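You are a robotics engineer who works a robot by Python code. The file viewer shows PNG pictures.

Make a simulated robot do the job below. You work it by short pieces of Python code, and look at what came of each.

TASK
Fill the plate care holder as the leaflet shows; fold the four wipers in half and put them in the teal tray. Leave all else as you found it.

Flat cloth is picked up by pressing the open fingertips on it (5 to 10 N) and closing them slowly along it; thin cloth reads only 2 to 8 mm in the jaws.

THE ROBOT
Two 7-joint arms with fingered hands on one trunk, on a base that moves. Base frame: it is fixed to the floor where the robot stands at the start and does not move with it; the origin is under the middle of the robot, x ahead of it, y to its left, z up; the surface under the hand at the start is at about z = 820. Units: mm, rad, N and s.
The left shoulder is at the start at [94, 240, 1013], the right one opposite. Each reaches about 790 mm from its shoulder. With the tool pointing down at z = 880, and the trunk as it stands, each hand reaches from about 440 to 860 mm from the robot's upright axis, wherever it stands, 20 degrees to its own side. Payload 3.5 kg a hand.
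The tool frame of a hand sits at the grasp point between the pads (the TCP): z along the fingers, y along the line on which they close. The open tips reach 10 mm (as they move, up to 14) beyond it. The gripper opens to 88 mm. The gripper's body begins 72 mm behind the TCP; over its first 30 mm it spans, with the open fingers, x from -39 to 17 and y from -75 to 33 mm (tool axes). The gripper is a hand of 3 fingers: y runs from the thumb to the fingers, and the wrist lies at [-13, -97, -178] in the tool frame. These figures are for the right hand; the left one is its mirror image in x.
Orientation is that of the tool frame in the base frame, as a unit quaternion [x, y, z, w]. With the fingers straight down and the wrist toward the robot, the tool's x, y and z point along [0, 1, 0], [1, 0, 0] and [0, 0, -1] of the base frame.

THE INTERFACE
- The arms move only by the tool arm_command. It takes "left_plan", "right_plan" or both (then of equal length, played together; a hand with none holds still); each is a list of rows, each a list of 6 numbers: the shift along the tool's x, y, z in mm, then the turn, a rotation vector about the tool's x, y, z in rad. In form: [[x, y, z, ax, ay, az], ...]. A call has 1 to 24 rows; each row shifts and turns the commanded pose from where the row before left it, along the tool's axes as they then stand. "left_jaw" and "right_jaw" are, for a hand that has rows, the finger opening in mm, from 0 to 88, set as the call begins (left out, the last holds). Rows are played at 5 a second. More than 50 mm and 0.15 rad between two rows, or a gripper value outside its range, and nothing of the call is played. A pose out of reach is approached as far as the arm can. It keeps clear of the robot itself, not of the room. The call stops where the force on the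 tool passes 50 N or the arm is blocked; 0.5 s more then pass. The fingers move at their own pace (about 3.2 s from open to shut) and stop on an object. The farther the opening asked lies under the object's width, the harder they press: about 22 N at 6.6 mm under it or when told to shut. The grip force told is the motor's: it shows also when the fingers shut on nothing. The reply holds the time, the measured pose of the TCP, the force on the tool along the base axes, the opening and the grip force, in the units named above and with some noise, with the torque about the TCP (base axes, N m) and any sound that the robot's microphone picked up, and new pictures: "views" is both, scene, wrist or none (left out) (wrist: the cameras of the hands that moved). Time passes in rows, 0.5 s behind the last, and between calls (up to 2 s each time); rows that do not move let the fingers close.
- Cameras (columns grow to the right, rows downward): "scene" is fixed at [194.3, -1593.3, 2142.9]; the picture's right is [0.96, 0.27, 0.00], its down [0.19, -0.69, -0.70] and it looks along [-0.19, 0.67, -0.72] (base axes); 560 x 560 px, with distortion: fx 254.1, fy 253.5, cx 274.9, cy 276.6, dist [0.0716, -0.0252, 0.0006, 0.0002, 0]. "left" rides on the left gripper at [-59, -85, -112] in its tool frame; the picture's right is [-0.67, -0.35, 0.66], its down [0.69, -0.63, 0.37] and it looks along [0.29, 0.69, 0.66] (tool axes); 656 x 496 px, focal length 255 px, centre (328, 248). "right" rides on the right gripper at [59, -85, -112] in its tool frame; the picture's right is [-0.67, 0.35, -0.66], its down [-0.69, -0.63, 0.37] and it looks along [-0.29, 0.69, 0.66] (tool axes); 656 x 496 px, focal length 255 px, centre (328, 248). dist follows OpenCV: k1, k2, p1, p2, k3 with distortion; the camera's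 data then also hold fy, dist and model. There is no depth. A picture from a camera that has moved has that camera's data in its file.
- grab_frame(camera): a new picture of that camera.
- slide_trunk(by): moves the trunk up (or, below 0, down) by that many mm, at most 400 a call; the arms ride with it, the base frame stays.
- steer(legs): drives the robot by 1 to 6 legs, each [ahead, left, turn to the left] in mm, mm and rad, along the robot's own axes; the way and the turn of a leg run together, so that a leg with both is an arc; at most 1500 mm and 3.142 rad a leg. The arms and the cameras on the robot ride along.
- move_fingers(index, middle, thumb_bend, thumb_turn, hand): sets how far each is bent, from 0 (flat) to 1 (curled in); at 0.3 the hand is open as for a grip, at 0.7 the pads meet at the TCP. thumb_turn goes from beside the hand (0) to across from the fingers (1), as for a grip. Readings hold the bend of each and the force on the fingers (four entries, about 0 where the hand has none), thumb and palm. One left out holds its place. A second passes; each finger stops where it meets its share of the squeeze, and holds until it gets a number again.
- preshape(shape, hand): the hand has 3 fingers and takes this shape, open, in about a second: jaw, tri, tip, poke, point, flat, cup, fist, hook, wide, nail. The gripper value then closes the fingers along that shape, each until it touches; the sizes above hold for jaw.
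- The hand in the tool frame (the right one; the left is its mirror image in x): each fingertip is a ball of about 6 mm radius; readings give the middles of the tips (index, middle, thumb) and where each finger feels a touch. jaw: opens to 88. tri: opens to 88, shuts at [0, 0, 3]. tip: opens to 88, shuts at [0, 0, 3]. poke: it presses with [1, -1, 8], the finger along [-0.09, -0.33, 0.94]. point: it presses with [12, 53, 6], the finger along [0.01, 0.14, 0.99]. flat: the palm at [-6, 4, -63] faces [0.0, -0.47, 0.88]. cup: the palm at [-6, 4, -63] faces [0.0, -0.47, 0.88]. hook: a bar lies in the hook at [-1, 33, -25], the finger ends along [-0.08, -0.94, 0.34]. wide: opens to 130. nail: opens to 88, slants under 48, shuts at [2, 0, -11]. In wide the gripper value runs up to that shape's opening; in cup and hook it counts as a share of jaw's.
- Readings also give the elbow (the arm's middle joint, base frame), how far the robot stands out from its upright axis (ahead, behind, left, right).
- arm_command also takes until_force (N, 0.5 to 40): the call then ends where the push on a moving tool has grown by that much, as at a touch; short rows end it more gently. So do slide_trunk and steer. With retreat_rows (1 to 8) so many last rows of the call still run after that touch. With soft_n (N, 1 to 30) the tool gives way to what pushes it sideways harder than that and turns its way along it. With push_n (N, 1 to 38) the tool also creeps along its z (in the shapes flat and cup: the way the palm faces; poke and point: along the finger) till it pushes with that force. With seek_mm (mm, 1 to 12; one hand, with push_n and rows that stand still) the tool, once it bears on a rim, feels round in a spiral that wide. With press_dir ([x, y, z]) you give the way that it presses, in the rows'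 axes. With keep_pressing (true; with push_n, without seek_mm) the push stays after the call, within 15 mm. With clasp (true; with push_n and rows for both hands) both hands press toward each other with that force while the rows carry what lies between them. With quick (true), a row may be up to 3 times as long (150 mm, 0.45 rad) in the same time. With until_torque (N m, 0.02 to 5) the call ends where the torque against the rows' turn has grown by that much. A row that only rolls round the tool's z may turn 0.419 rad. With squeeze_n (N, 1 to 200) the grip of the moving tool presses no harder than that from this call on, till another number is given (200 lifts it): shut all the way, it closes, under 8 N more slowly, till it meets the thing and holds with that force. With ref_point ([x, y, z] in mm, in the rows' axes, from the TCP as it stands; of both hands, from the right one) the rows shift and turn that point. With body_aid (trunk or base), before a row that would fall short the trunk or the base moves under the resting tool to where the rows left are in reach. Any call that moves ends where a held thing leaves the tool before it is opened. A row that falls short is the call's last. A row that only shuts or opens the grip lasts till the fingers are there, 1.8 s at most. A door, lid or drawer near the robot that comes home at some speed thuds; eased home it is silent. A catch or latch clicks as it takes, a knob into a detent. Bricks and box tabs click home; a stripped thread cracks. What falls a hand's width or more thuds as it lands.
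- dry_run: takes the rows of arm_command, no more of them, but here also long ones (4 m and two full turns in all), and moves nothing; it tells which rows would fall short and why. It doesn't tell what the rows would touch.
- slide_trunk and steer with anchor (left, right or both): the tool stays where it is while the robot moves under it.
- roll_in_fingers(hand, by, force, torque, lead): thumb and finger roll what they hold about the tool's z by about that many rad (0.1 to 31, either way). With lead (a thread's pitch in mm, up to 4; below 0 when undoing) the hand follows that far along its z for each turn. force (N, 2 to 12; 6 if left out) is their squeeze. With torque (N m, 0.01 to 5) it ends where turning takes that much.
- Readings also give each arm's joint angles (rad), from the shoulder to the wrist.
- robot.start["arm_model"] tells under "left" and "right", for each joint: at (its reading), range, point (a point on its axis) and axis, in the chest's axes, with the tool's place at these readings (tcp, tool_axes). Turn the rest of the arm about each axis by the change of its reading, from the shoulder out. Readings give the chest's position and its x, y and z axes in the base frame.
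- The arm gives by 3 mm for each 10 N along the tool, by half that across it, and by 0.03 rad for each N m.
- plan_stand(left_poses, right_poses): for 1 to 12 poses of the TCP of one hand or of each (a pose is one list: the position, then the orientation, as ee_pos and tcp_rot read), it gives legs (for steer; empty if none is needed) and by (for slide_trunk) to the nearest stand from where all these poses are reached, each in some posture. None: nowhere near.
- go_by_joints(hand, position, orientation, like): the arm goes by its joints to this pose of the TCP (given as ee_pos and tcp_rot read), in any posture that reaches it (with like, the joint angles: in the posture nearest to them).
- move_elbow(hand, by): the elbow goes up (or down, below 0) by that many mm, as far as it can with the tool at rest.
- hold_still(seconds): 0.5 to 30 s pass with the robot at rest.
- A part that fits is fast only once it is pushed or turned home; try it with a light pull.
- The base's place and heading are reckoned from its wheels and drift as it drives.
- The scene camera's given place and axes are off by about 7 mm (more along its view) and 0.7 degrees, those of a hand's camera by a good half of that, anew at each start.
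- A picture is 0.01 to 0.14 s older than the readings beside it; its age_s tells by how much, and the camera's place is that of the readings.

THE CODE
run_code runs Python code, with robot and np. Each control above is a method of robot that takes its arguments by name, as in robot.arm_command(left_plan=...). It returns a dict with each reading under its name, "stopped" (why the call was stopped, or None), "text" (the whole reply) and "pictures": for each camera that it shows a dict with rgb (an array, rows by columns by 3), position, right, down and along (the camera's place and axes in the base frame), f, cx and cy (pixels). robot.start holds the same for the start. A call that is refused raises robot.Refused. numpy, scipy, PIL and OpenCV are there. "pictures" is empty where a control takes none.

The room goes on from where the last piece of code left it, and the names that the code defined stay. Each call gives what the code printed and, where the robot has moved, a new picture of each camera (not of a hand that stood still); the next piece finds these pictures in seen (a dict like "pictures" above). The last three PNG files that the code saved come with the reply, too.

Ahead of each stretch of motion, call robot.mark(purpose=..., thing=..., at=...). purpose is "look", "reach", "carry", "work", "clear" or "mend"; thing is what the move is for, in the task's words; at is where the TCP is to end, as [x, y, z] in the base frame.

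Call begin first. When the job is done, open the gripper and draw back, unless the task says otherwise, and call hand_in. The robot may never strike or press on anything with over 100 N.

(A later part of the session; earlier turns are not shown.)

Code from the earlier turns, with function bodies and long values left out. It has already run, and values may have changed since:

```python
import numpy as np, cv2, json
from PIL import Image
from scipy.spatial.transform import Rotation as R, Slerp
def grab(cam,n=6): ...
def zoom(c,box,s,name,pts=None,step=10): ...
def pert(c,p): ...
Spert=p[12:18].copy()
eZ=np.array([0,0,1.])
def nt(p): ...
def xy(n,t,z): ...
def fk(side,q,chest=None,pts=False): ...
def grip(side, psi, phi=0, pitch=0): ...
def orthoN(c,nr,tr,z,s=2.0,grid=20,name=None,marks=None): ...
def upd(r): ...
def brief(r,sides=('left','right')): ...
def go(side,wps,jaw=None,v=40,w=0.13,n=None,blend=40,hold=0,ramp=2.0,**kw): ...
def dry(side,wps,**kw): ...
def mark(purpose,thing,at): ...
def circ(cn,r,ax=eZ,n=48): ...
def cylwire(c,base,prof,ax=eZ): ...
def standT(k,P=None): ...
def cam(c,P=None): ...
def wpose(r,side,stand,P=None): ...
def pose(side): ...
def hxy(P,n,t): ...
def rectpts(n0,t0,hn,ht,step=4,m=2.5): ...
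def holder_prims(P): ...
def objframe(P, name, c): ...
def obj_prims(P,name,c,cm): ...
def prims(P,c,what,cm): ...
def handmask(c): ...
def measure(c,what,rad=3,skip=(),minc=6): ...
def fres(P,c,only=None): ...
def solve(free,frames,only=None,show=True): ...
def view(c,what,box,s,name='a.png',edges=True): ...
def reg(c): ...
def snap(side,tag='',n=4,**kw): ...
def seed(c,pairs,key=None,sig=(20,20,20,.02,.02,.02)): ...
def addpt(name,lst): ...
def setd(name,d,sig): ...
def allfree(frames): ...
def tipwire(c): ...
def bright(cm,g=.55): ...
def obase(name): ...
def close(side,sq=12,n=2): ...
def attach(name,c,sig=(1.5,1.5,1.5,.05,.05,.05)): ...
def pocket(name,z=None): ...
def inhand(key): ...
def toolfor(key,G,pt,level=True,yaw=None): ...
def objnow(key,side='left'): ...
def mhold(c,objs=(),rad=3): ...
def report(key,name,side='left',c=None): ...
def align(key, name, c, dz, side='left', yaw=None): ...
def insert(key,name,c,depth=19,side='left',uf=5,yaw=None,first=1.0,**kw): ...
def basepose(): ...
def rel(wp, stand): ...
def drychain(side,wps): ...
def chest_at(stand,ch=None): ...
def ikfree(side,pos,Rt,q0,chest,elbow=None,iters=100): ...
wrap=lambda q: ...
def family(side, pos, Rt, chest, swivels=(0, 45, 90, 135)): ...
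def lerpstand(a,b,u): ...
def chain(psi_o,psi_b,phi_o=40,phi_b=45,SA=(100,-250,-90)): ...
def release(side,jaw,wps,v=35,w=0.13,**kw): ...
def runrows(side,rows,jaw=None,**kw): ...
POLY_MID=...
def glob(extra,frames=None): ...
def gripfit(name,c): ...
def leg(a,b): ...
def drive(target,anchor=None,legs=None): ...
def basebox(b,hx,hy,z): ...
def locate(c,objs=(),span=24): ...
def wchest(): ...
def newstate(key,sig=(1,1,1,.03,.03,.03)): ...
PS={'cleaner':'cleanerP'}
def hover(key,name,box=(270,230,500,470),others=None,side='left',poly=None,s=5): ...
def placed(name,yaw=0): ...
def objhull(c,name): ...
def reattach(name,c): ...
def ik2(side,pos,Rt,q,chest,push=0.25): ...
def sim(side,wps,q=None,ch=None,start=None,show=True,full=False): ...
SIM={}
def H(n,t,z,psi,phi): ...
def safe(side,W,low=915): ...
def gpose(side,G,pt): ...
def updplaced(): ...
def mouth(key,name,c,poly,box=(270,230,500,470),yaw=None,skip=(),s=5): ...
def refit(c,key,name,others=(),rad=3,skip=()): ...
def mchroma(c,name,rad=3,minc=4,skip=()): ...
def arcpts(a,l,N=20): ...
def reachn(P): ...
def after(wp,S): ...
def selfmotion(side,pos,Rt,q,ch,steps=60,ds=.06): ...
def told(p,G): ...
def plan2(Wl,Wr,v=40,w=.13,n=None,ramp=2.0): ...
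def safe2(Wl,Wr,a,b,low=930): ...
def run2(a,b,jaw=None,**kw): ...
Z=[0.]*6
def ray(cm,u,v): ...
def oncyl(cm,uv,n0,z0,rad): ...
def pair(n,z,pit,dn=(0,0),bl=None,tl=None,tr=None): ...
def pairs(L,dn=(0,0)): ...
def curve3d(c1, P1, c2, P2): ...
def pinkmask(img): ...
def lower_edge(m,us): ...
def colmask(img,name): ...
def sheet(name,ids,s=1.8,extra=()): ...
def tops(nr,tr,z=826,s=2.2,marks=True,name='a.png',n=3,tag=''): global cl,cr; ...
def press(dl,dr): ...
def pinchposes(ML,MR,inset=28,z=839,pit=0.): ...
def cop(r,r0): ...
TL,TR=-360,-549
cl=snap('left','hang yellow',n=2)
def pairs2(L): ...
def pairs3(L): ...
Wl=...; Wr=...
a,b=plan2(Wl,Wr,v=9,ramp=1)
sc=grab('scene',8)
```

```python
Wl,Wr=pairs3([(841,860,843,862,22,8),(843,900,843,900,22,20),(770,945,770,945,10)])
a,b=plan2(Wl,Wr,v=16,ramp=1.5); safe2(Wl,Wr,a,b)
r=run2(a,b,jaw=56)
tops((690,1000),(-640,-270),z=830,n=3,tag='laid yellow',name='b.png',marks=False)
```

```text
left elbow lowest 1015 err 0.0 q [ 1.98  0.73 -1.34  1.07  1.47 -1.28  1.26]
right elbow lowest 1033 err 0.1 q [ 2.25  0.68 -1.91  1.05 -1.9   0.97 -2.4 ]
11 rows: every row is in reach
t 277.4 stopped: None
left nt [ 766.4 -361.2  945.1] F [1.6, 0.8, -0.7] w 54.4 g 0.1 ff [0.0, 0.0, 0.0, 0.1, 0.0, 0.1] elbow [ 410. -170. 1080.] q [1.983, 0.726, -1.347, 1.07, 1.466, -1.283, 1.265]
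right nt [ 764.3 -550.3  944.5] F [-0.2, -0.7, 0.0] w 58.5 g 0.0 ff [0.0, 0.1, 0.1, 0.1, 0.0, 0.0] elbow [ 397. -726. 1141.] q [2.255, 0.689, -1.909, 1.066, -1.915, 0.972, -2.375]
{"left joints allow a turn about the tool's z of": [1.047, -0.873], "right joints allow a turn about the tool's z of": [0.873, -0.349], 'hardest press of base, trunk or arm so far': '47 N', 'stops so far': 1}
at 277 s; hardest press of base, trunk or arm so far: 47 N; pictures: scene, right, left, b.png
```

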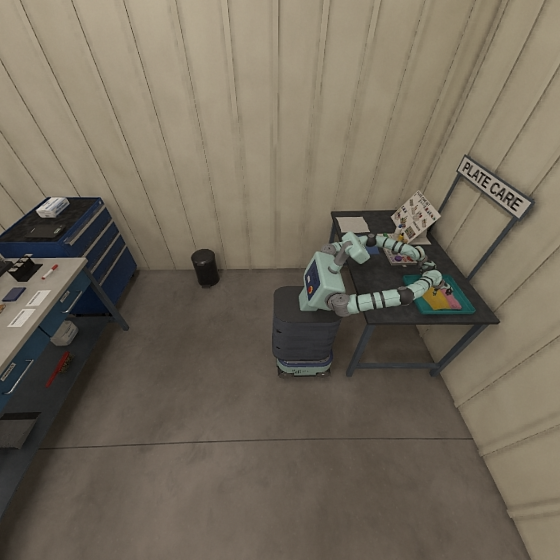

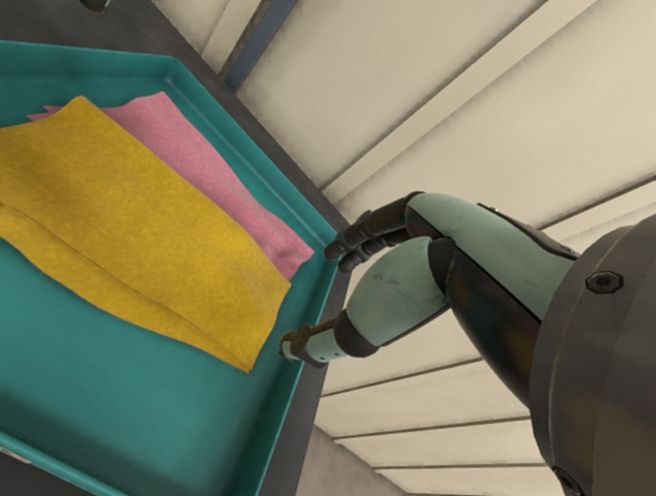

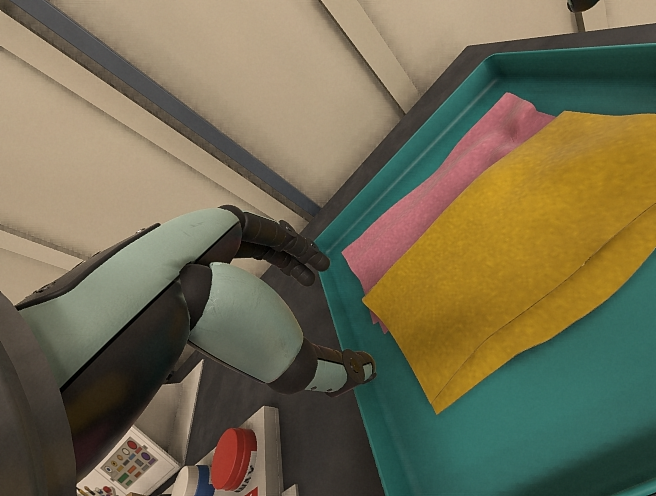

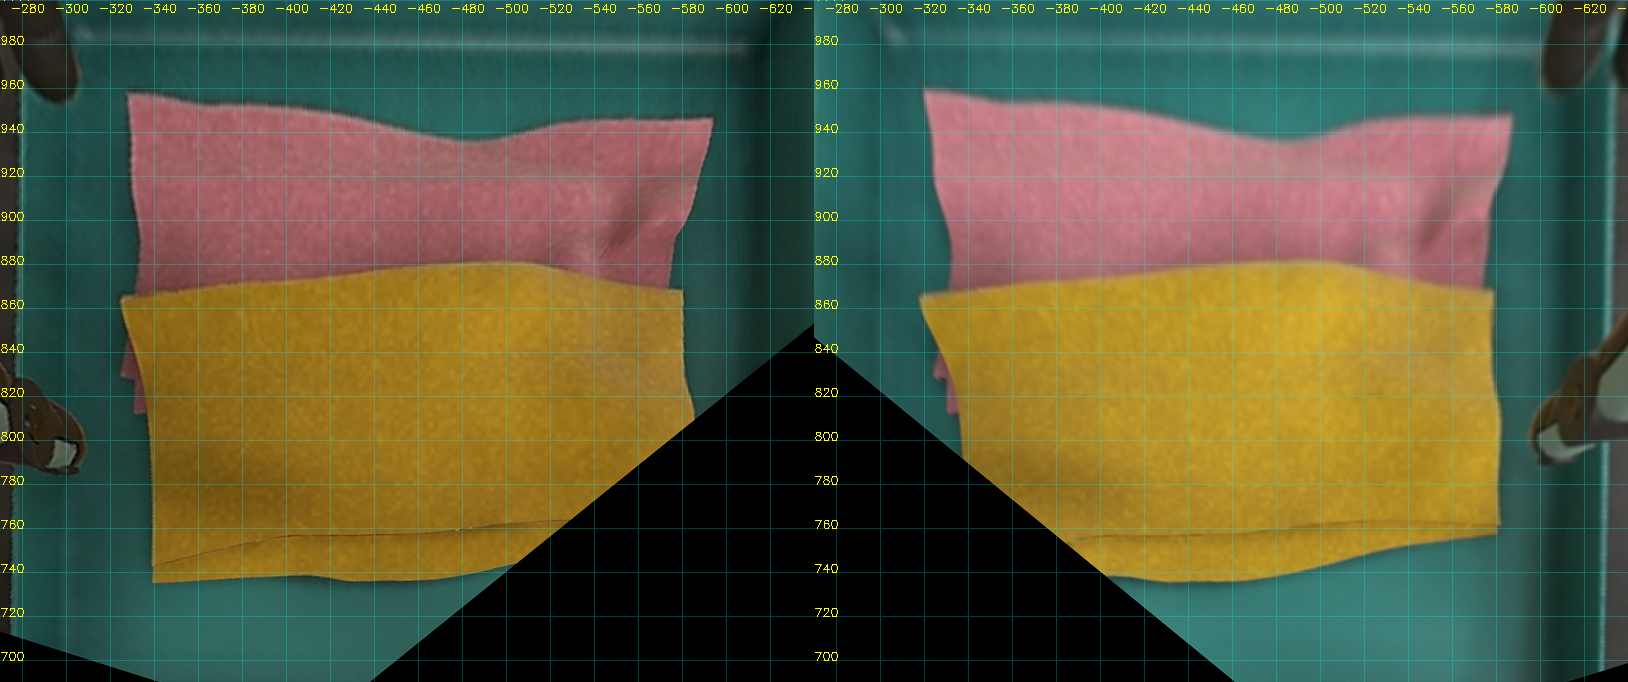

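```python
bl_,br_,psi=pinchposes((492,241),(477,-9),inset=30); print(nt(bl_[0]),nt(br_[0]),psi)
SB=(-8,95,0)
ul=rel((bl_[0]+60*eZ,bl_[1]),SB); ur=rel((br_[0]+60*eZ,br_[1]),SB)
Wl=[(ul[0]+xy(90,0,35),ul[1],60),ul]; Wr=[(ur[0]+xy(90,0,35),ur[1],60),ur]
a,b=plan2(Wl,Wr,v=38,ramp=2.5); safe2(Wl,Wr,a,b)
ql=sim('left',Wl,show=False); qr=sim('right',Wr,show=False)
sim('left',[bl_],q=ql,ch=chest_at(SB),start=(bl_[0]+60*eZ,bl_[1])); sim('right',[br_],q=qr,ch=chest_at(SB),start=(br_[0]+60*eZ,br_[1]))
wl_,wr_,psi=pinchposes((487,535),(488,284),inset=30)
for S in [(-10,250,0),(-10,200,0),(-10,150,0),(-20,100,0),(-10,200,15),(0,130,20),(10,80,30),(0,200,-15),(-20,300,-25)]:
    ch=chest_at(S); out=[]
    for s,w,q0,st in (('left',wl_,ql,ul),('right',wr_,qr,ur)):
        st2=after(st,S); q=sim(s,[(w[0]+60*eZ,w[1]),w,(w[0]+155*eZ,w[1])],q=q0,ch=ch,start=st2,show=False); e=SIM['err']; lo=SIM['low']
        q1=sim(s,[(w[0]+60*eZ,w[1]),w],q=q0,ch=ch,start=st2,show=False)
        P=fk(s,q1,ch,True)[2]; P2=fk(s,q,ch,True)[2]
        out.append((s,round(e,1),round(lo),nt(P[3]).round().tolist(),round(nt(P2[3])[1]),q1.round(2).tolist()))
    print(S,round(reachn(np.array([S],float))[0])); [print('    ',o) for o in out]
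```

```text
[490.203 211.054 839.   ] [478.797  20.946 839.   ] -3.4336303624505224
left elbow lowest 1082 err 0.0 q [ 2.04  1.22 -1.44  2.3   1.67 -1.63  2.05]
right elbow lowest 1149 err 0.0 q [ 2.57  0.97 -1.98  2.26 -2.2   1.33 -1.59]
11 rows: every row is in reach
sim [490. 211. 839.] err 0.0 q [ 1.89  1.14 -1.51  2.31  1.44 -1.6   2.13] elbow [ 358.  505. 1085.] lowest 1085
sim [479.  21. 839.] err 0.0 q [ 2.42  0.89 -2.05  2.27 -2.42  1.3  -1.41] elbow [ 361. -215. 1194.] lowest 1194
(-10, 250, 0) 225
     ('left', np.float64(0.0), 1091, [242.0, 753.0, 1091.0], 747, [1.72, 1.63, -1.47, 2.38, 1.35, -1.3, 1.74])
     ('right', np.float64(0.0), 1181, [377.0, 61.0, 1181.0], 29, [2.42, 0.48, -1.91, 1.89, -2.22, 1.3, -1.47])
(-10, 200, 0) 225
     ('left', np.float64(0.0), 1098, [199.0, 717.0, 1098.0], 713, [1.68, 1.78, -1.48, 2.34, 1.34, -1.13, 1.52])
     ('right', np.float64(0.0), 1170, [372.0, 55.0, 1170.0], 26, [2.42, 0.33, -1.87, 1.72, -2.15, 1.32, -1.52])
(-10, 150, 0) 225
     ('left', np.float64(0.0), 1105, [163.0, 674.0, 1105.0], 670, [1.66, 1.9, -1.52, 2.27, 1.37, -0.97, 1.28])
     ('right', np.float64(0.0), 1155, [363.0, 47.0, 1155.0], 23, [2.42, 0.18, -1.84, 1.52, -2.09, 1.34, -1.6])
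(-20, 100, 0) 215
     ('left', np.float64(0.0), 1108, [136.0, 625.0, 1108.0], 622, [1.65, 1.96, -1.55, 2.14, 1.47, -0.84, 1.02])
     ('right', np.float64(0.0), 1130, [338.0, 38.0, 1130.0], 24, [2.4, 0.02, -1.83, 1.23, -2.01, 1.36, -1.74])
(-10, 200, 15) 243
     ('left', np.float64(0.0), 1067, [194.0, 723.0, 1067.0], 712, [1.73, 1.3, -1.39, 2.11, 1.4, -1.24, 1.48])
     ('right', np.float64(0.0), 1190, [423.0, 70.0, 1190.0], 25, [2.42, 0.64, -1.99, 2.02, -2.24, 1.4, -1.35])
(0, 130, 20) 257
     ('left', np.float64(0.0), 1062, [150.0, 673.0, 1062.0], 660, [1.69, 1.32, -1.36, 1.99, 1.46, -1.11, 1.19])
     ('right', np.float64(0.0), 1184, [435.0, 68.0, 1184.0], 23, [2.42, 0.54, -1.97, 1.88, -2.17, 1.45, -1.35])
(10, 80, 30) 271
     ('left', np.float64(0.0), 1044, [122.0, 624.0, 1044.0], 610, [1.7, 1.11, -1.31, 1.75, 1.56, -1.09, 0.93])
     ('right', np.float64(0.0), 1185, [460.0, 76.0, 1185.0], 26, [2.41, 0.61, -2.01, 1.9, -2.16, 1.51, -1.29])
(0, 200, -15) 253
     ('left', np.float64(33.5), 1112, [174.0, 685.0, 1112.0], 683, [1.78, 2.34, -1.75, 2.49, 1.29, -0.98, 1.36])
     ('right', np.float64(0.0), 1147, [323.0, 49.0, 1147.0], 33, [2.45, 0.03, -1.76, 1.44, -2.07, 1.26, -1.71])
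(-20, 300, -25) 239
     ('left', np.float64(73.7), 1108, [234.0, 748.0, 1110.0], 747, [1.8, 2.34, -1.75, 2.49, 1.26, -1.22, 1.73])
     ('right', np.float64(0.0), 1146, [277.0, 66.0, 1146.0], 57, [2.41, 0.12, -1.77, 1.5, -2.1, 1.13, -1.81])
at 277 s; hardest press of base, trunk or arm so far: 47 N; pictures: scene
```

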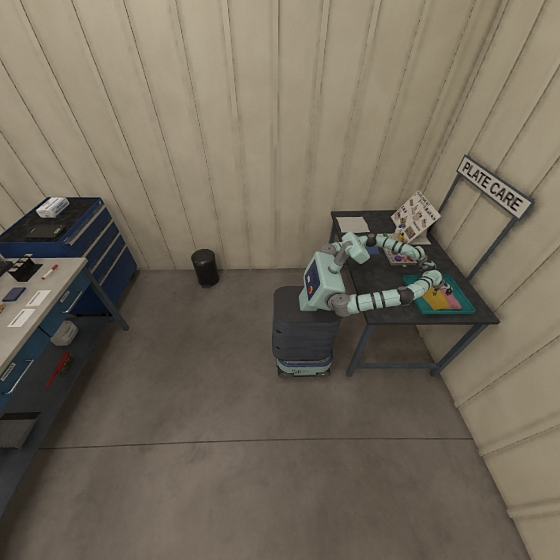

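```python
mark('reach','wipers',(bl_[0]+br_[0])/2)
r=run2(a,b,jaw=56)
r=drive(SB)
cl=snap('left','at blue',n=4,state=dict(PS),handpoly=POLY_MID); cr=snap('right','at blue',n=4,state=dict(PS),handpoly=POLY_MID)
view(cr,['holder'],(0,0,656,496),2,'b.png'); view(cl,['holder'],(0,0,656,496),2,'a.png')
```

```text
t 280.7 stopped: None
left nt [ 491.1 -346.5  899. ] F [0.2, 0.3, -0.7] w 54.6 g 0.0 ff [0.1, 0.0, 0.0, 0.0, 0.0, 0.1] elbow [ 340.  -47. 1118.] q [2.044, 1.22, -1.443, 2.297, 1.665, -1.616, 2.042]
right nt [ 479.9 -536.   899.3] F [0.8, -0.3, -0.4] w 58.5 g 0.1 ff [0.1, 0.0, 0.1, 0.1, 0.0, 0.0] elbow [ 334. -793. 1217.] q [2.552, 0.981, -1.965, 2.255, -2.211, 1.332, -1.602]
{"left joints allow a turn about the tool's z of": [2.269, -1.571], "right joints allow a turn about the tool's z of": [5.061, -1.047], 'hardest press of base, trunk or arm so far': '47 N', 'stops so far': 1}
legs [[ -3.57 556.32   0.  ]]
t 284.3 stopped: None
left nt [484.8 202.9 898.8] F [1.1, 0.5, -1.9] w 54.6 g 0.1 ff [0.0, 0.1, 0.1, 0.0, 0.0, 0.0] elbow [ 334.  502. 1118.] q [2.044, 1.22, -1.443, 2.3, 1.667, -1.618, 2.046]
right nt [474.4  13.4 899.5] F [0.5, 0.8, -0.7] w 58.5 g 0.1 ff [0.0, 0.0, 0.0, 0.0, 0.0, 0.0] elbow [ 328. -245. 1217.] q [2.552, 0.981, -1.965, 2.255, -2.21, 1.332, -1.604]
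{'hardest press of base, trunk or arm so far': '47 N', 'stops so far': 1}
base [-8.473 85.387  0.022] [560.0, 260.0, 480.0, 400.0] [26.8, 99.9, 1015.0] [-105.0, 349.0]
at 284 s; hardest press of base, trunk or arm so far: 47 N; pictures: scene, right, left, b.png, a.png
```

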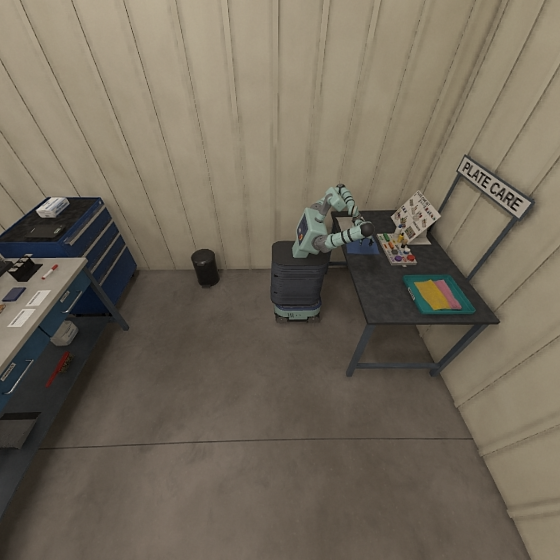

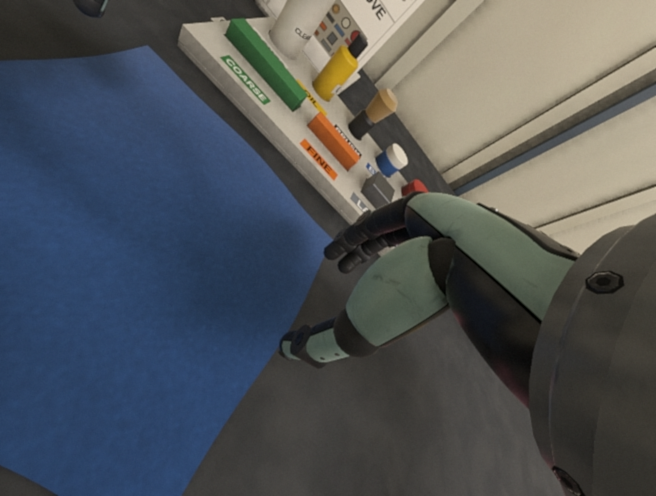

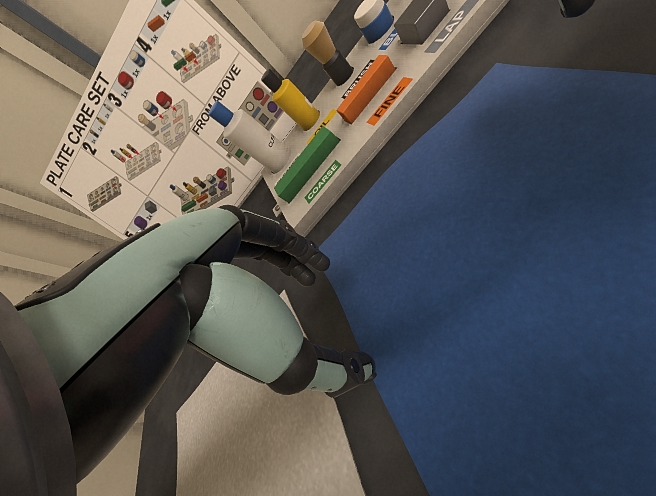

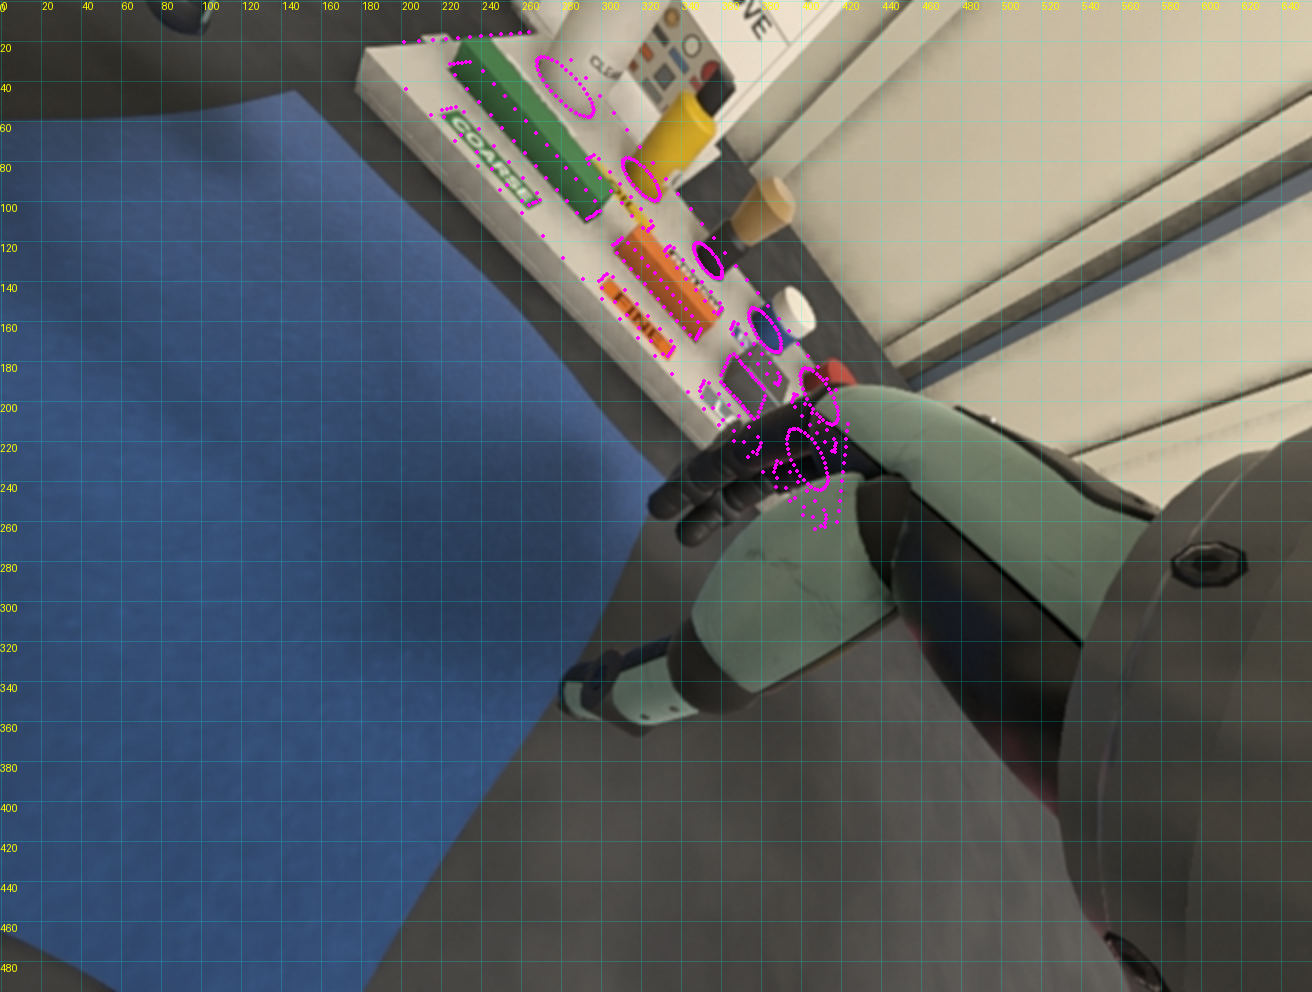

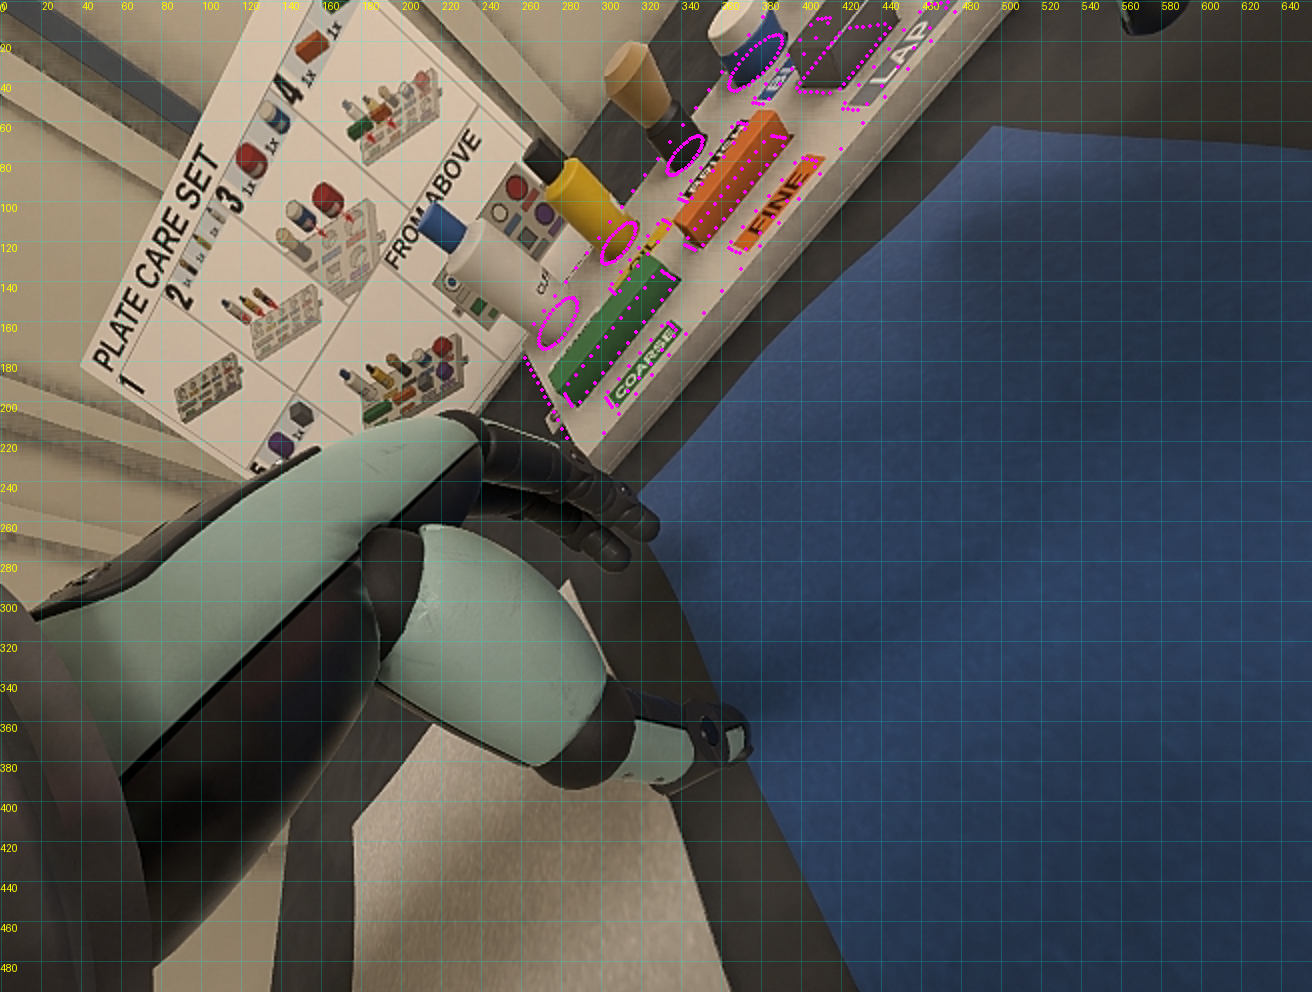

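```python
locate(cl,list(PS),span=9)
ims=[orthoN(cam(c),(340,660),(-50,280),825,2.4,20,marks=[[nt(bl_[0])[:2]],[nt(br_[0])[:2]]]) for c in (cl,cr)]
Image.fromarray(np.hstack(ims)).save('a.png')
print(nt(pose('left')[0]),nt(pose('right')[0]))
```

```text
located 77 st9 [ 4.937  4.984  0.141  0.    -0.     0.002] fr [ 0.     0.002  0.007  0.     0.    -0.   ] med px 0.08600568110825109 base [-5.102 86.89   0.103]
[490.677 205.835 898.938] [480.59   16.269 899.608]
at 284 s; hardest press of base, trunk or arm so far: 47 N; pictures: a.png
```

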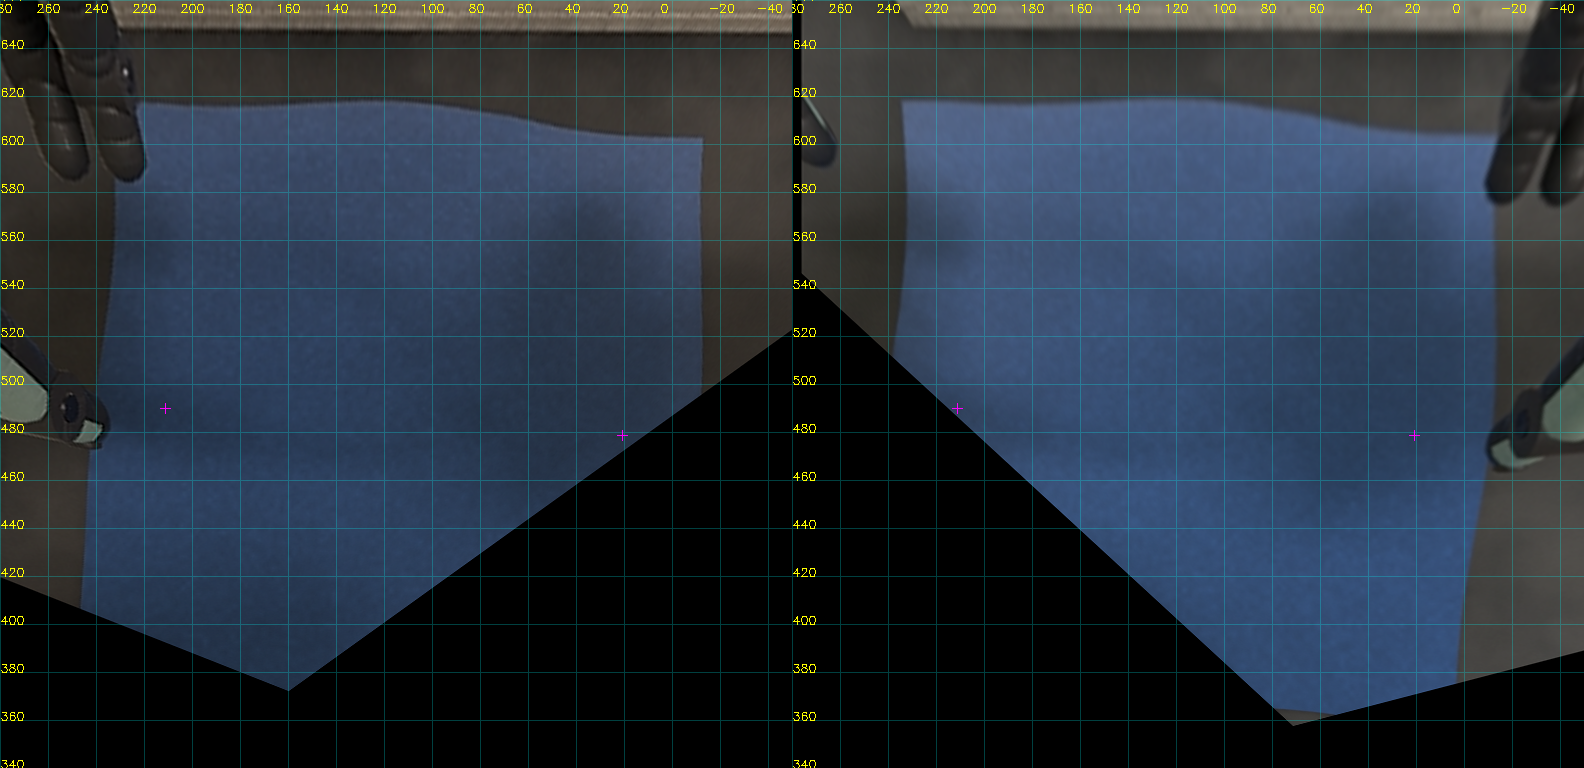

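```python
bl_,br_,psi=pinchposes((496.5,241),(479.5,-10),inset=30,z=836); print(nt(bl_[0]),nt(br_[0]),psi)
a,b=plan2([bl_],[br_],v=25,ramp=1.5); safe2([bl_],[br_],a,b)
r0=run2(a,b)
mark('work','wipers',(bl_[0]+br_[0])/2-6*eZ)
r=run2([Z]*6,[Z]*6,push_n=9); cop(r,r0)
```

```text
[494.473 211.069 836.   ] [481.527  19.931 836.   ] -3.874673203565136
left elbow lowest 1080 err 0.0 q [ 1.89  1.18 -1.5   2.31  1.44 -1.57  2.09]
right elbow lowest 1187 err 0.0 q [ 2.42  0.87 -2.02  2.26 -2.4   1.33 -1.42]
5 rows: every row is in reach
t 286.0 stopped: None
left nt [488.9 207.1 835.6] F [0.3, 0.0, -1.3] w 54.6 g 0.1 ff [0.1, 0.0, 0.0, 0.1, 0.0, 0.1] elbow [ 347.  503. 1080.] q [1.887, 1.18, -1.496, 2.309, 1.442, -1.571, 2.079]
right nt [474.8  16.4 836. ] F [0.7, -0.4, -0.5] w 58.5 g 0.1 ff [0.0, 0.0, 0.1, 0.0, 0.0, 0.0] elbow [ 359. -224. 1185.] q [2.414, 0.88, -2.014, 2.26, -2.41, 1.328, -1.424]
{"left joints allow a turn about the tool's z of": [2.443, -1.571], "right joints allow a turn about the tool's z of": [5.061, -1.047], 'hardest press of base, trunk or arm so far': '47 N', 'stops so far': 1}
t 287.7 stopped: None
left nt [489.6 207.4 830.3] F [0.9, 1.5, 10.2] w 54.9 g 0.0 ff [0.0, 0.0, 0.0, 0.0, 0.0, 0.0] elbow [ 348.  502. 1075.] q [1.868, 1.169, -1.501, 2.302, 1.408, -1.569, 2.086]
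right nt [474.6  16.7 830.7] F [-0.4, -0.3, 10.1] w 54.2 g 1.2 ff [0.0, 0.0, 0.0, 0.0, 0.1, 0.0] elbow [ 362. -222. 1181.] q [2.396, 0.867, -2.021, 2.253, -2.433, 1.328, -1.408]
{'left_mean force': [1.17, 0.73, 6.69], 'right_mean force': [0.59, -0.53, 6.86], "left joints allow a turn about the tool's z of": [2.618, -0.698], "right joints allow a turn about the tool's z of": [5.061, -1.047], 'hardest press of base, trunk or arm so far': '47 N', 'stops so far': 1}
left dF [ 1.   1.3 11.5] dT [0.1  0.15 0.08] centre of push n,t [-13.   8.] tool z [ 0.008  0.003 -1.   ] [[-3.7, 34.1, 2.7], [8.9, 33.5, 3.1], [-0.4, -34.1, 1.5]]
right dF [-1.   0.4 10.6] dT [ 0.15  0.19 -0.06] centre of push n,t [-18.  14.] tool z [ 0.001  0.006 -1.   ] [[4.5, 30.1, 3.8], [-8.8, 31.3, 3.5], [-0.5, -32.9, 3.0]]
at 288 s; hardest press of base, trunk or arm so far: 47 N; pictures: scene, right, left
```

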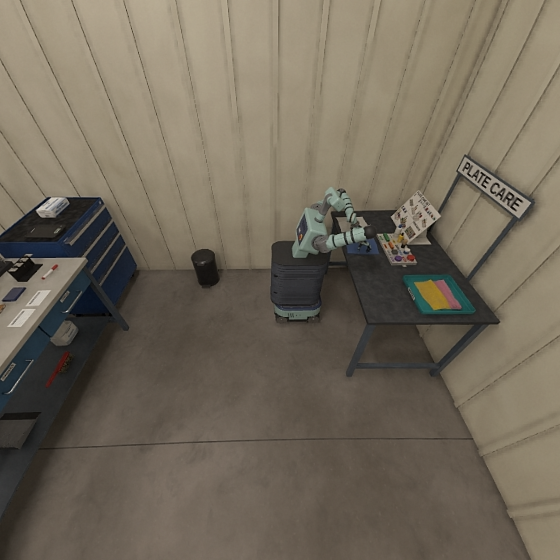

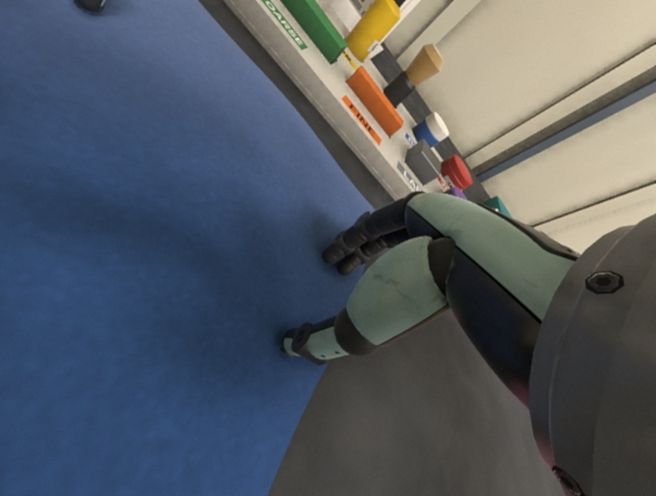

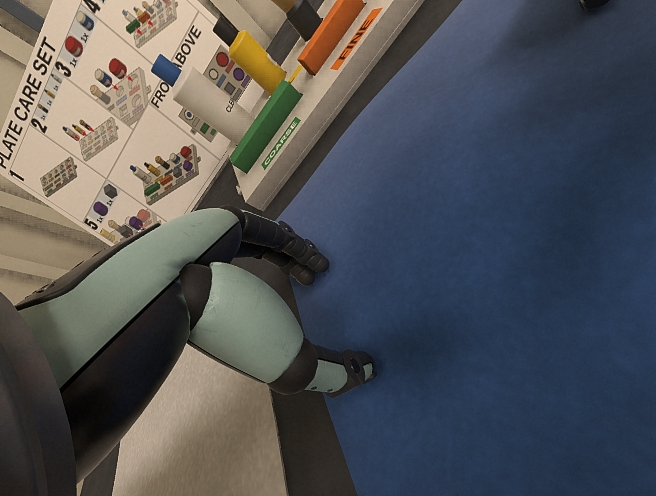

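```python
def tiltrow(s,deg):
    p,G=pose(s); G1=R.from_rotvec(np.radians(deg)*G.apply([1,0,0]))*G
    # sign: choose the one that lowers the finger side
    if G1.apply([0,1,0])[2]>G.apply([0,1,0])[2]: deg=-deg
    return [0,0,0,float(np.radians(deg)),0,0]
a=[tiltrow('left',.5)]+[Z]*5; b=[tiltrow('right',.6)]+[Z]*5
r=run2(a,b,jaw=0,push_n=8,squeeze_n=20); cop(r,r0)
tops((350,660),(-50,280),z=825,tag='pinch blue')
```

```text
t 289.4 stopped: None
left nt [489.3 206.9 830.7] F [0.5, -0.2, 9.5] w 45.2 g 0.0 ff [0.0, 0.1, 0.0, 0.1, 0.0, 0.0] elbow [ 348.  502. 1076.] q [1.869, 1.171, -1.499, 2.299, 1.421, -1.564, 2.077]
right nt [475.3  17.  829.7] F [2.8, 0.2, 10.4] w 9.7 g 20.2 ff [0.0, 0.1, 0.0, 0.0, 0.0, 0.0] elbow [ 363. -222. 1180.] q [2.393, 0.869, -2.021, 2.251, -2.433, 1.325, -1.408]
{'left_mean force': [2.0, -0.21, 7.62], 'right_mean force': [2.32, 1.08, 6.66], "left joints allow a turn about the tool's z of": [2.443, -0.698], "right joints allow a turn about the tool's z of": [5.061, -1.047], 'hardest press of base, trunk or arm so far': '47 N', 'stops so far': 1}
left dF [ 0.1 -0.2 10.8] dT [ 0.06  0.23 -0.04] centre of push n,t [-22.   6.] tool z [-0.003  0.001 -1.   ] [[-4.8, 30.2, 3.5], [9.8, 33.9, 2.1], [-0.1, -25.0, 2.9]]
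right dF [ 2.2 -0.  10.9] dT [-0.09 -0.08 -0.32] centre of push n,t [ 7. -8.] tool z [-0.002  0.006 -1.   ] [[4.0, 10.1, 2.0], [-9.2, 5.6, 0.6], [2.6, -1.3, -1.8]]
at 290 s; hardest press of base, trunk or arm so far: 47 N; pictures: scene, right, left, a.png
```

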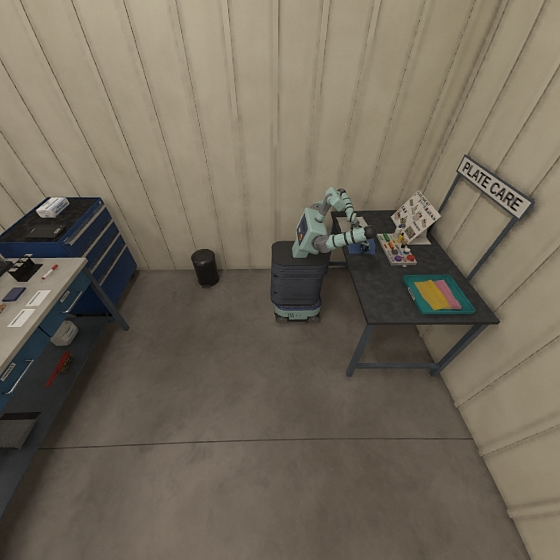

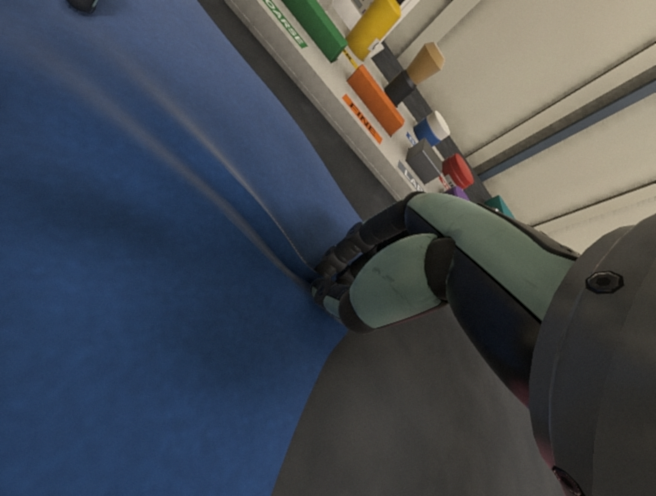

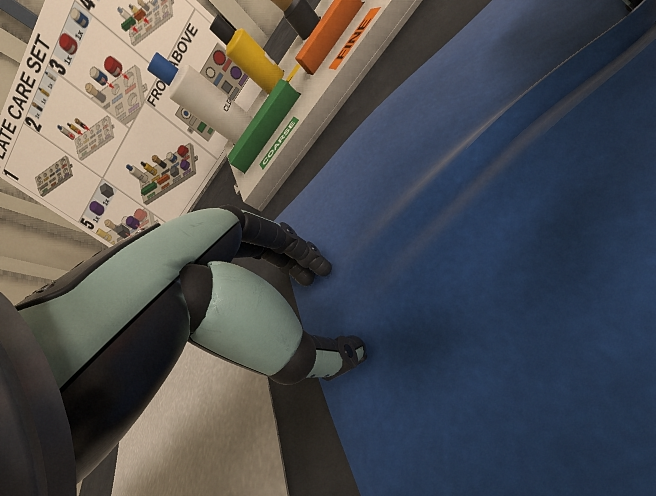

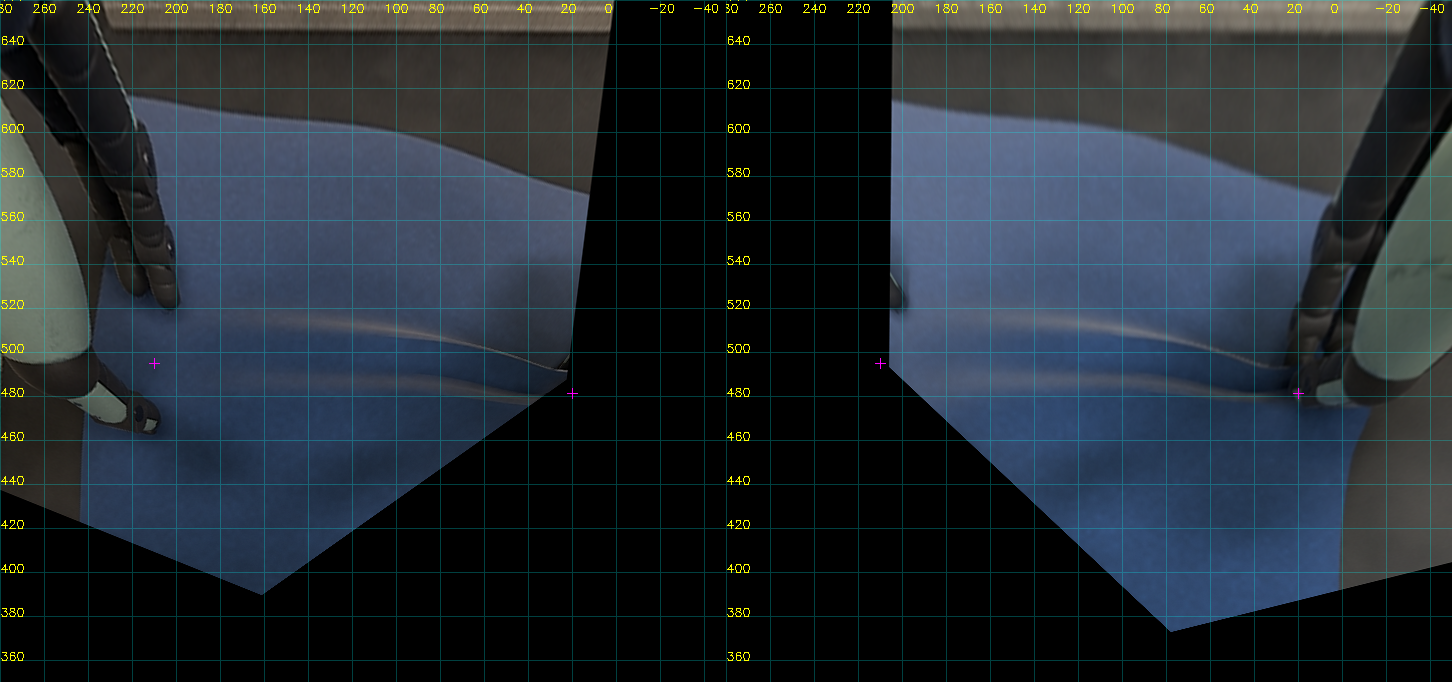

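```python
mark('mend','wipers',(bl_[0]+br_[0])/2-6*eZ)
pl_,Gl_=pose('left'); pr_,Gr_=pose('right')
Wl=[(pl_+5*eZ,Gl_,2),(xy(495,211,837),grip('left',psi,0,-.4))]; Wr=[(pr_+3*eZ,Gr_,1),(xy(476,20,837),grip('right',psi,0,-.4))]
a,b=plan2(Wl,Wr,n=6,ramp=.5)
r0=upd(robot.arm_command(left_plan=a,right_plan=b,left_jaw=56,right_jaw=44)); brief(r0)
tops((350,660),(-50,280),z=825,tag='reopen blue')
sc=pert(grab('scene',16),Spert); Image.fromarray(orthoN(sc,(320,660),(-50,280),825,2.2,20)).save('b.png')
```

```text
t 291.3 stopped: None
left nt [489.8 208.1 832.3] F [0.7, -0.3, -1.3] w 54.7 g 0.1 ff [0.0, 0.0, 0.1, 0.0, 0.1, 0.0] elbow [ 347.  503. 1078.] q [1.878, 1.178, -1.496, 2.3, 1.438, -1.567, 2.072]
right nt [469.7  16.4 832.8] F [0.7, 0.9, -0.2] w 38.1 g 0.2 ff [0.0, 0.1, 0.0, 0.0, 0.1, 0.0] elbow [ 360. -221. 1185.] q [2.41, 0.869, -2.012, 2.265, -2.405, 1.342, -1.415]
{"left joints allow a turn about the tool's z of": [2.443, -1.571], "right joints allow a turn about the tool's z of": [4.887, -1.047], 'hardest press of base, trunk or arm so far': '47 N', 'stops so far': 1}
at 292 s; hardest press of base, trunk or arm so far: 47 N; pictures: scene, right, left, a.png, b.png
```

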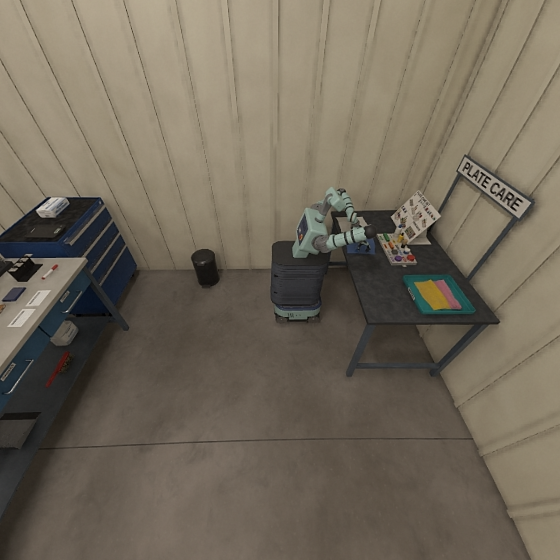

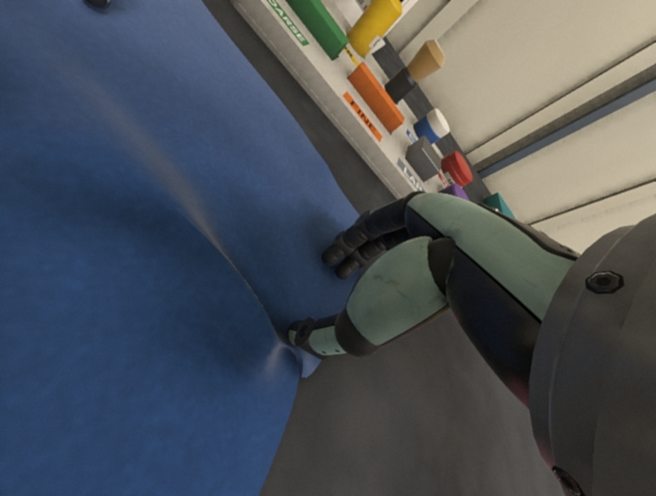

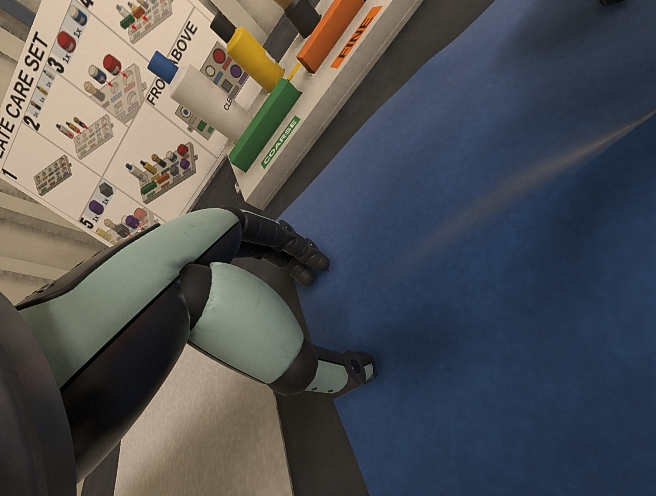

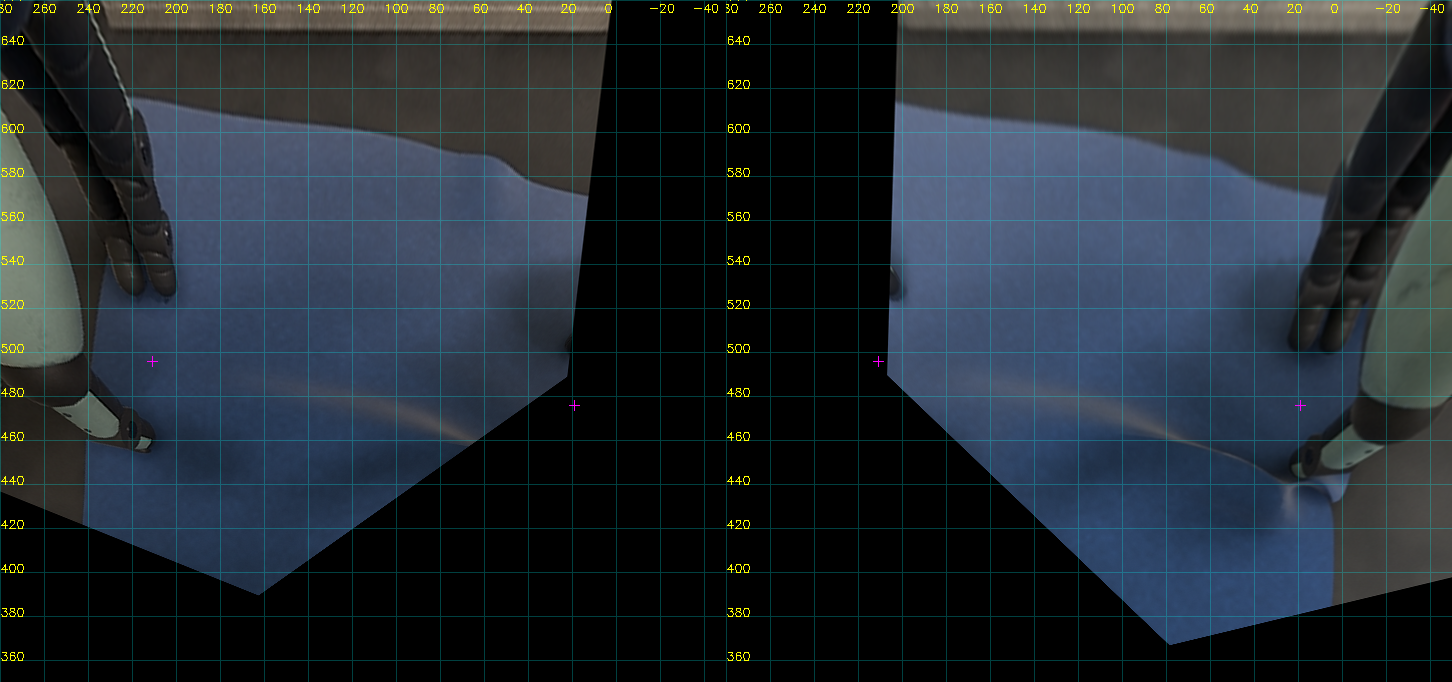

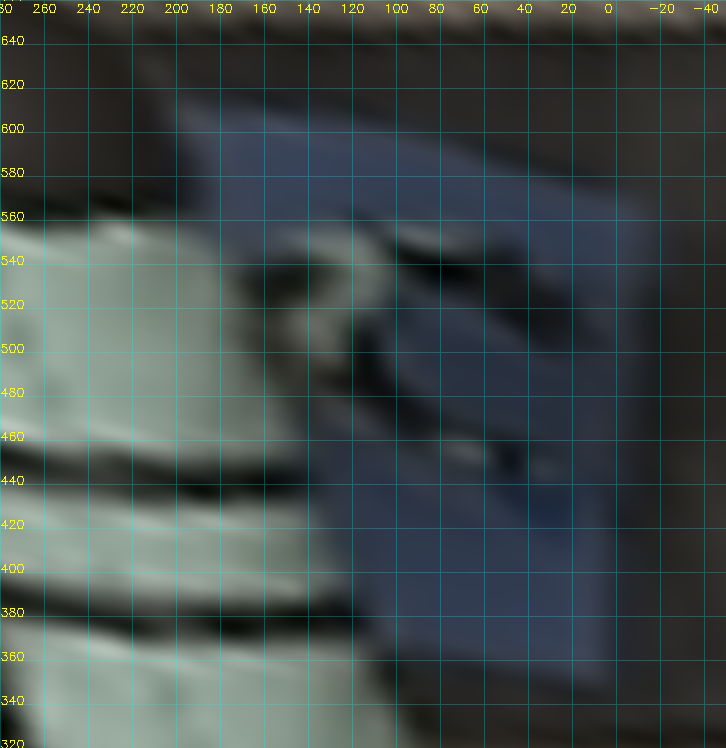

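```python
p,G=pose('right'); v=G.inv().apply(xy(6.2,-.3,0))
rows=[Z]*3+[[float(v[0]),float(v[1]),0.,0,0,0]]*5
r=upd(robot.arm_command(right_plan=rows,push_n=6)); brief(r,('right',))
p,G=pose('right'); Gn=grip('right',psi,0,-.3)
W=[(p+11*eZ,G,4),(xy(481,20,841),Gn)]
r=go('right',W,jaw=56,n=5,ramp=.7)
tops((350,660),(-50,280),z=825,tag='flat blue')
print(nt(pose('left')[0]),nt(pose('right')[0]))
```

```text
t 293.8 stopped: None
right nt [499.   15.6 830.8] F [-4.8, 0.0, 5.9] w 44.5 g 0.0 ff [0.0, 0.0, 0.0, 0.0, 0.1, 0.0] elbow [ 365. -223. 1177.] q [2.379, 0.869, -2.021, 2.164, -2.386, 1.286, -1.485]
{"right joints allow a turn about the tool's z of": [5.061, -0.873], 'hardest press of base, trunk or arm so far': '47 N', 'stops so far': 1}
t 295.2 stopped: None
right nt [477.   16.3 838.2] F [0.8, 0.7, -0.5] w 57.0 g 0.0 ff [0.0, 0.0, 0.0, 0.0, 0.1, 0.0] elbow [ 359. -223. 1186.] q [2.416, 0.878, -2.009, 2.246, -2.391, 1.333, -1.445]
{"right joints allow a turn about the tool's z of": [4.887, -1.047], 'hardest press of base, trunk or arm so far': '47 N', 'stops so far': 1}
[495.276 211.661 832.639] [483.176  19.257 838.309]
at 295 s; hardest press of base, trunk or arm so far: 47 N; pictures: scene, right, a.png
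```

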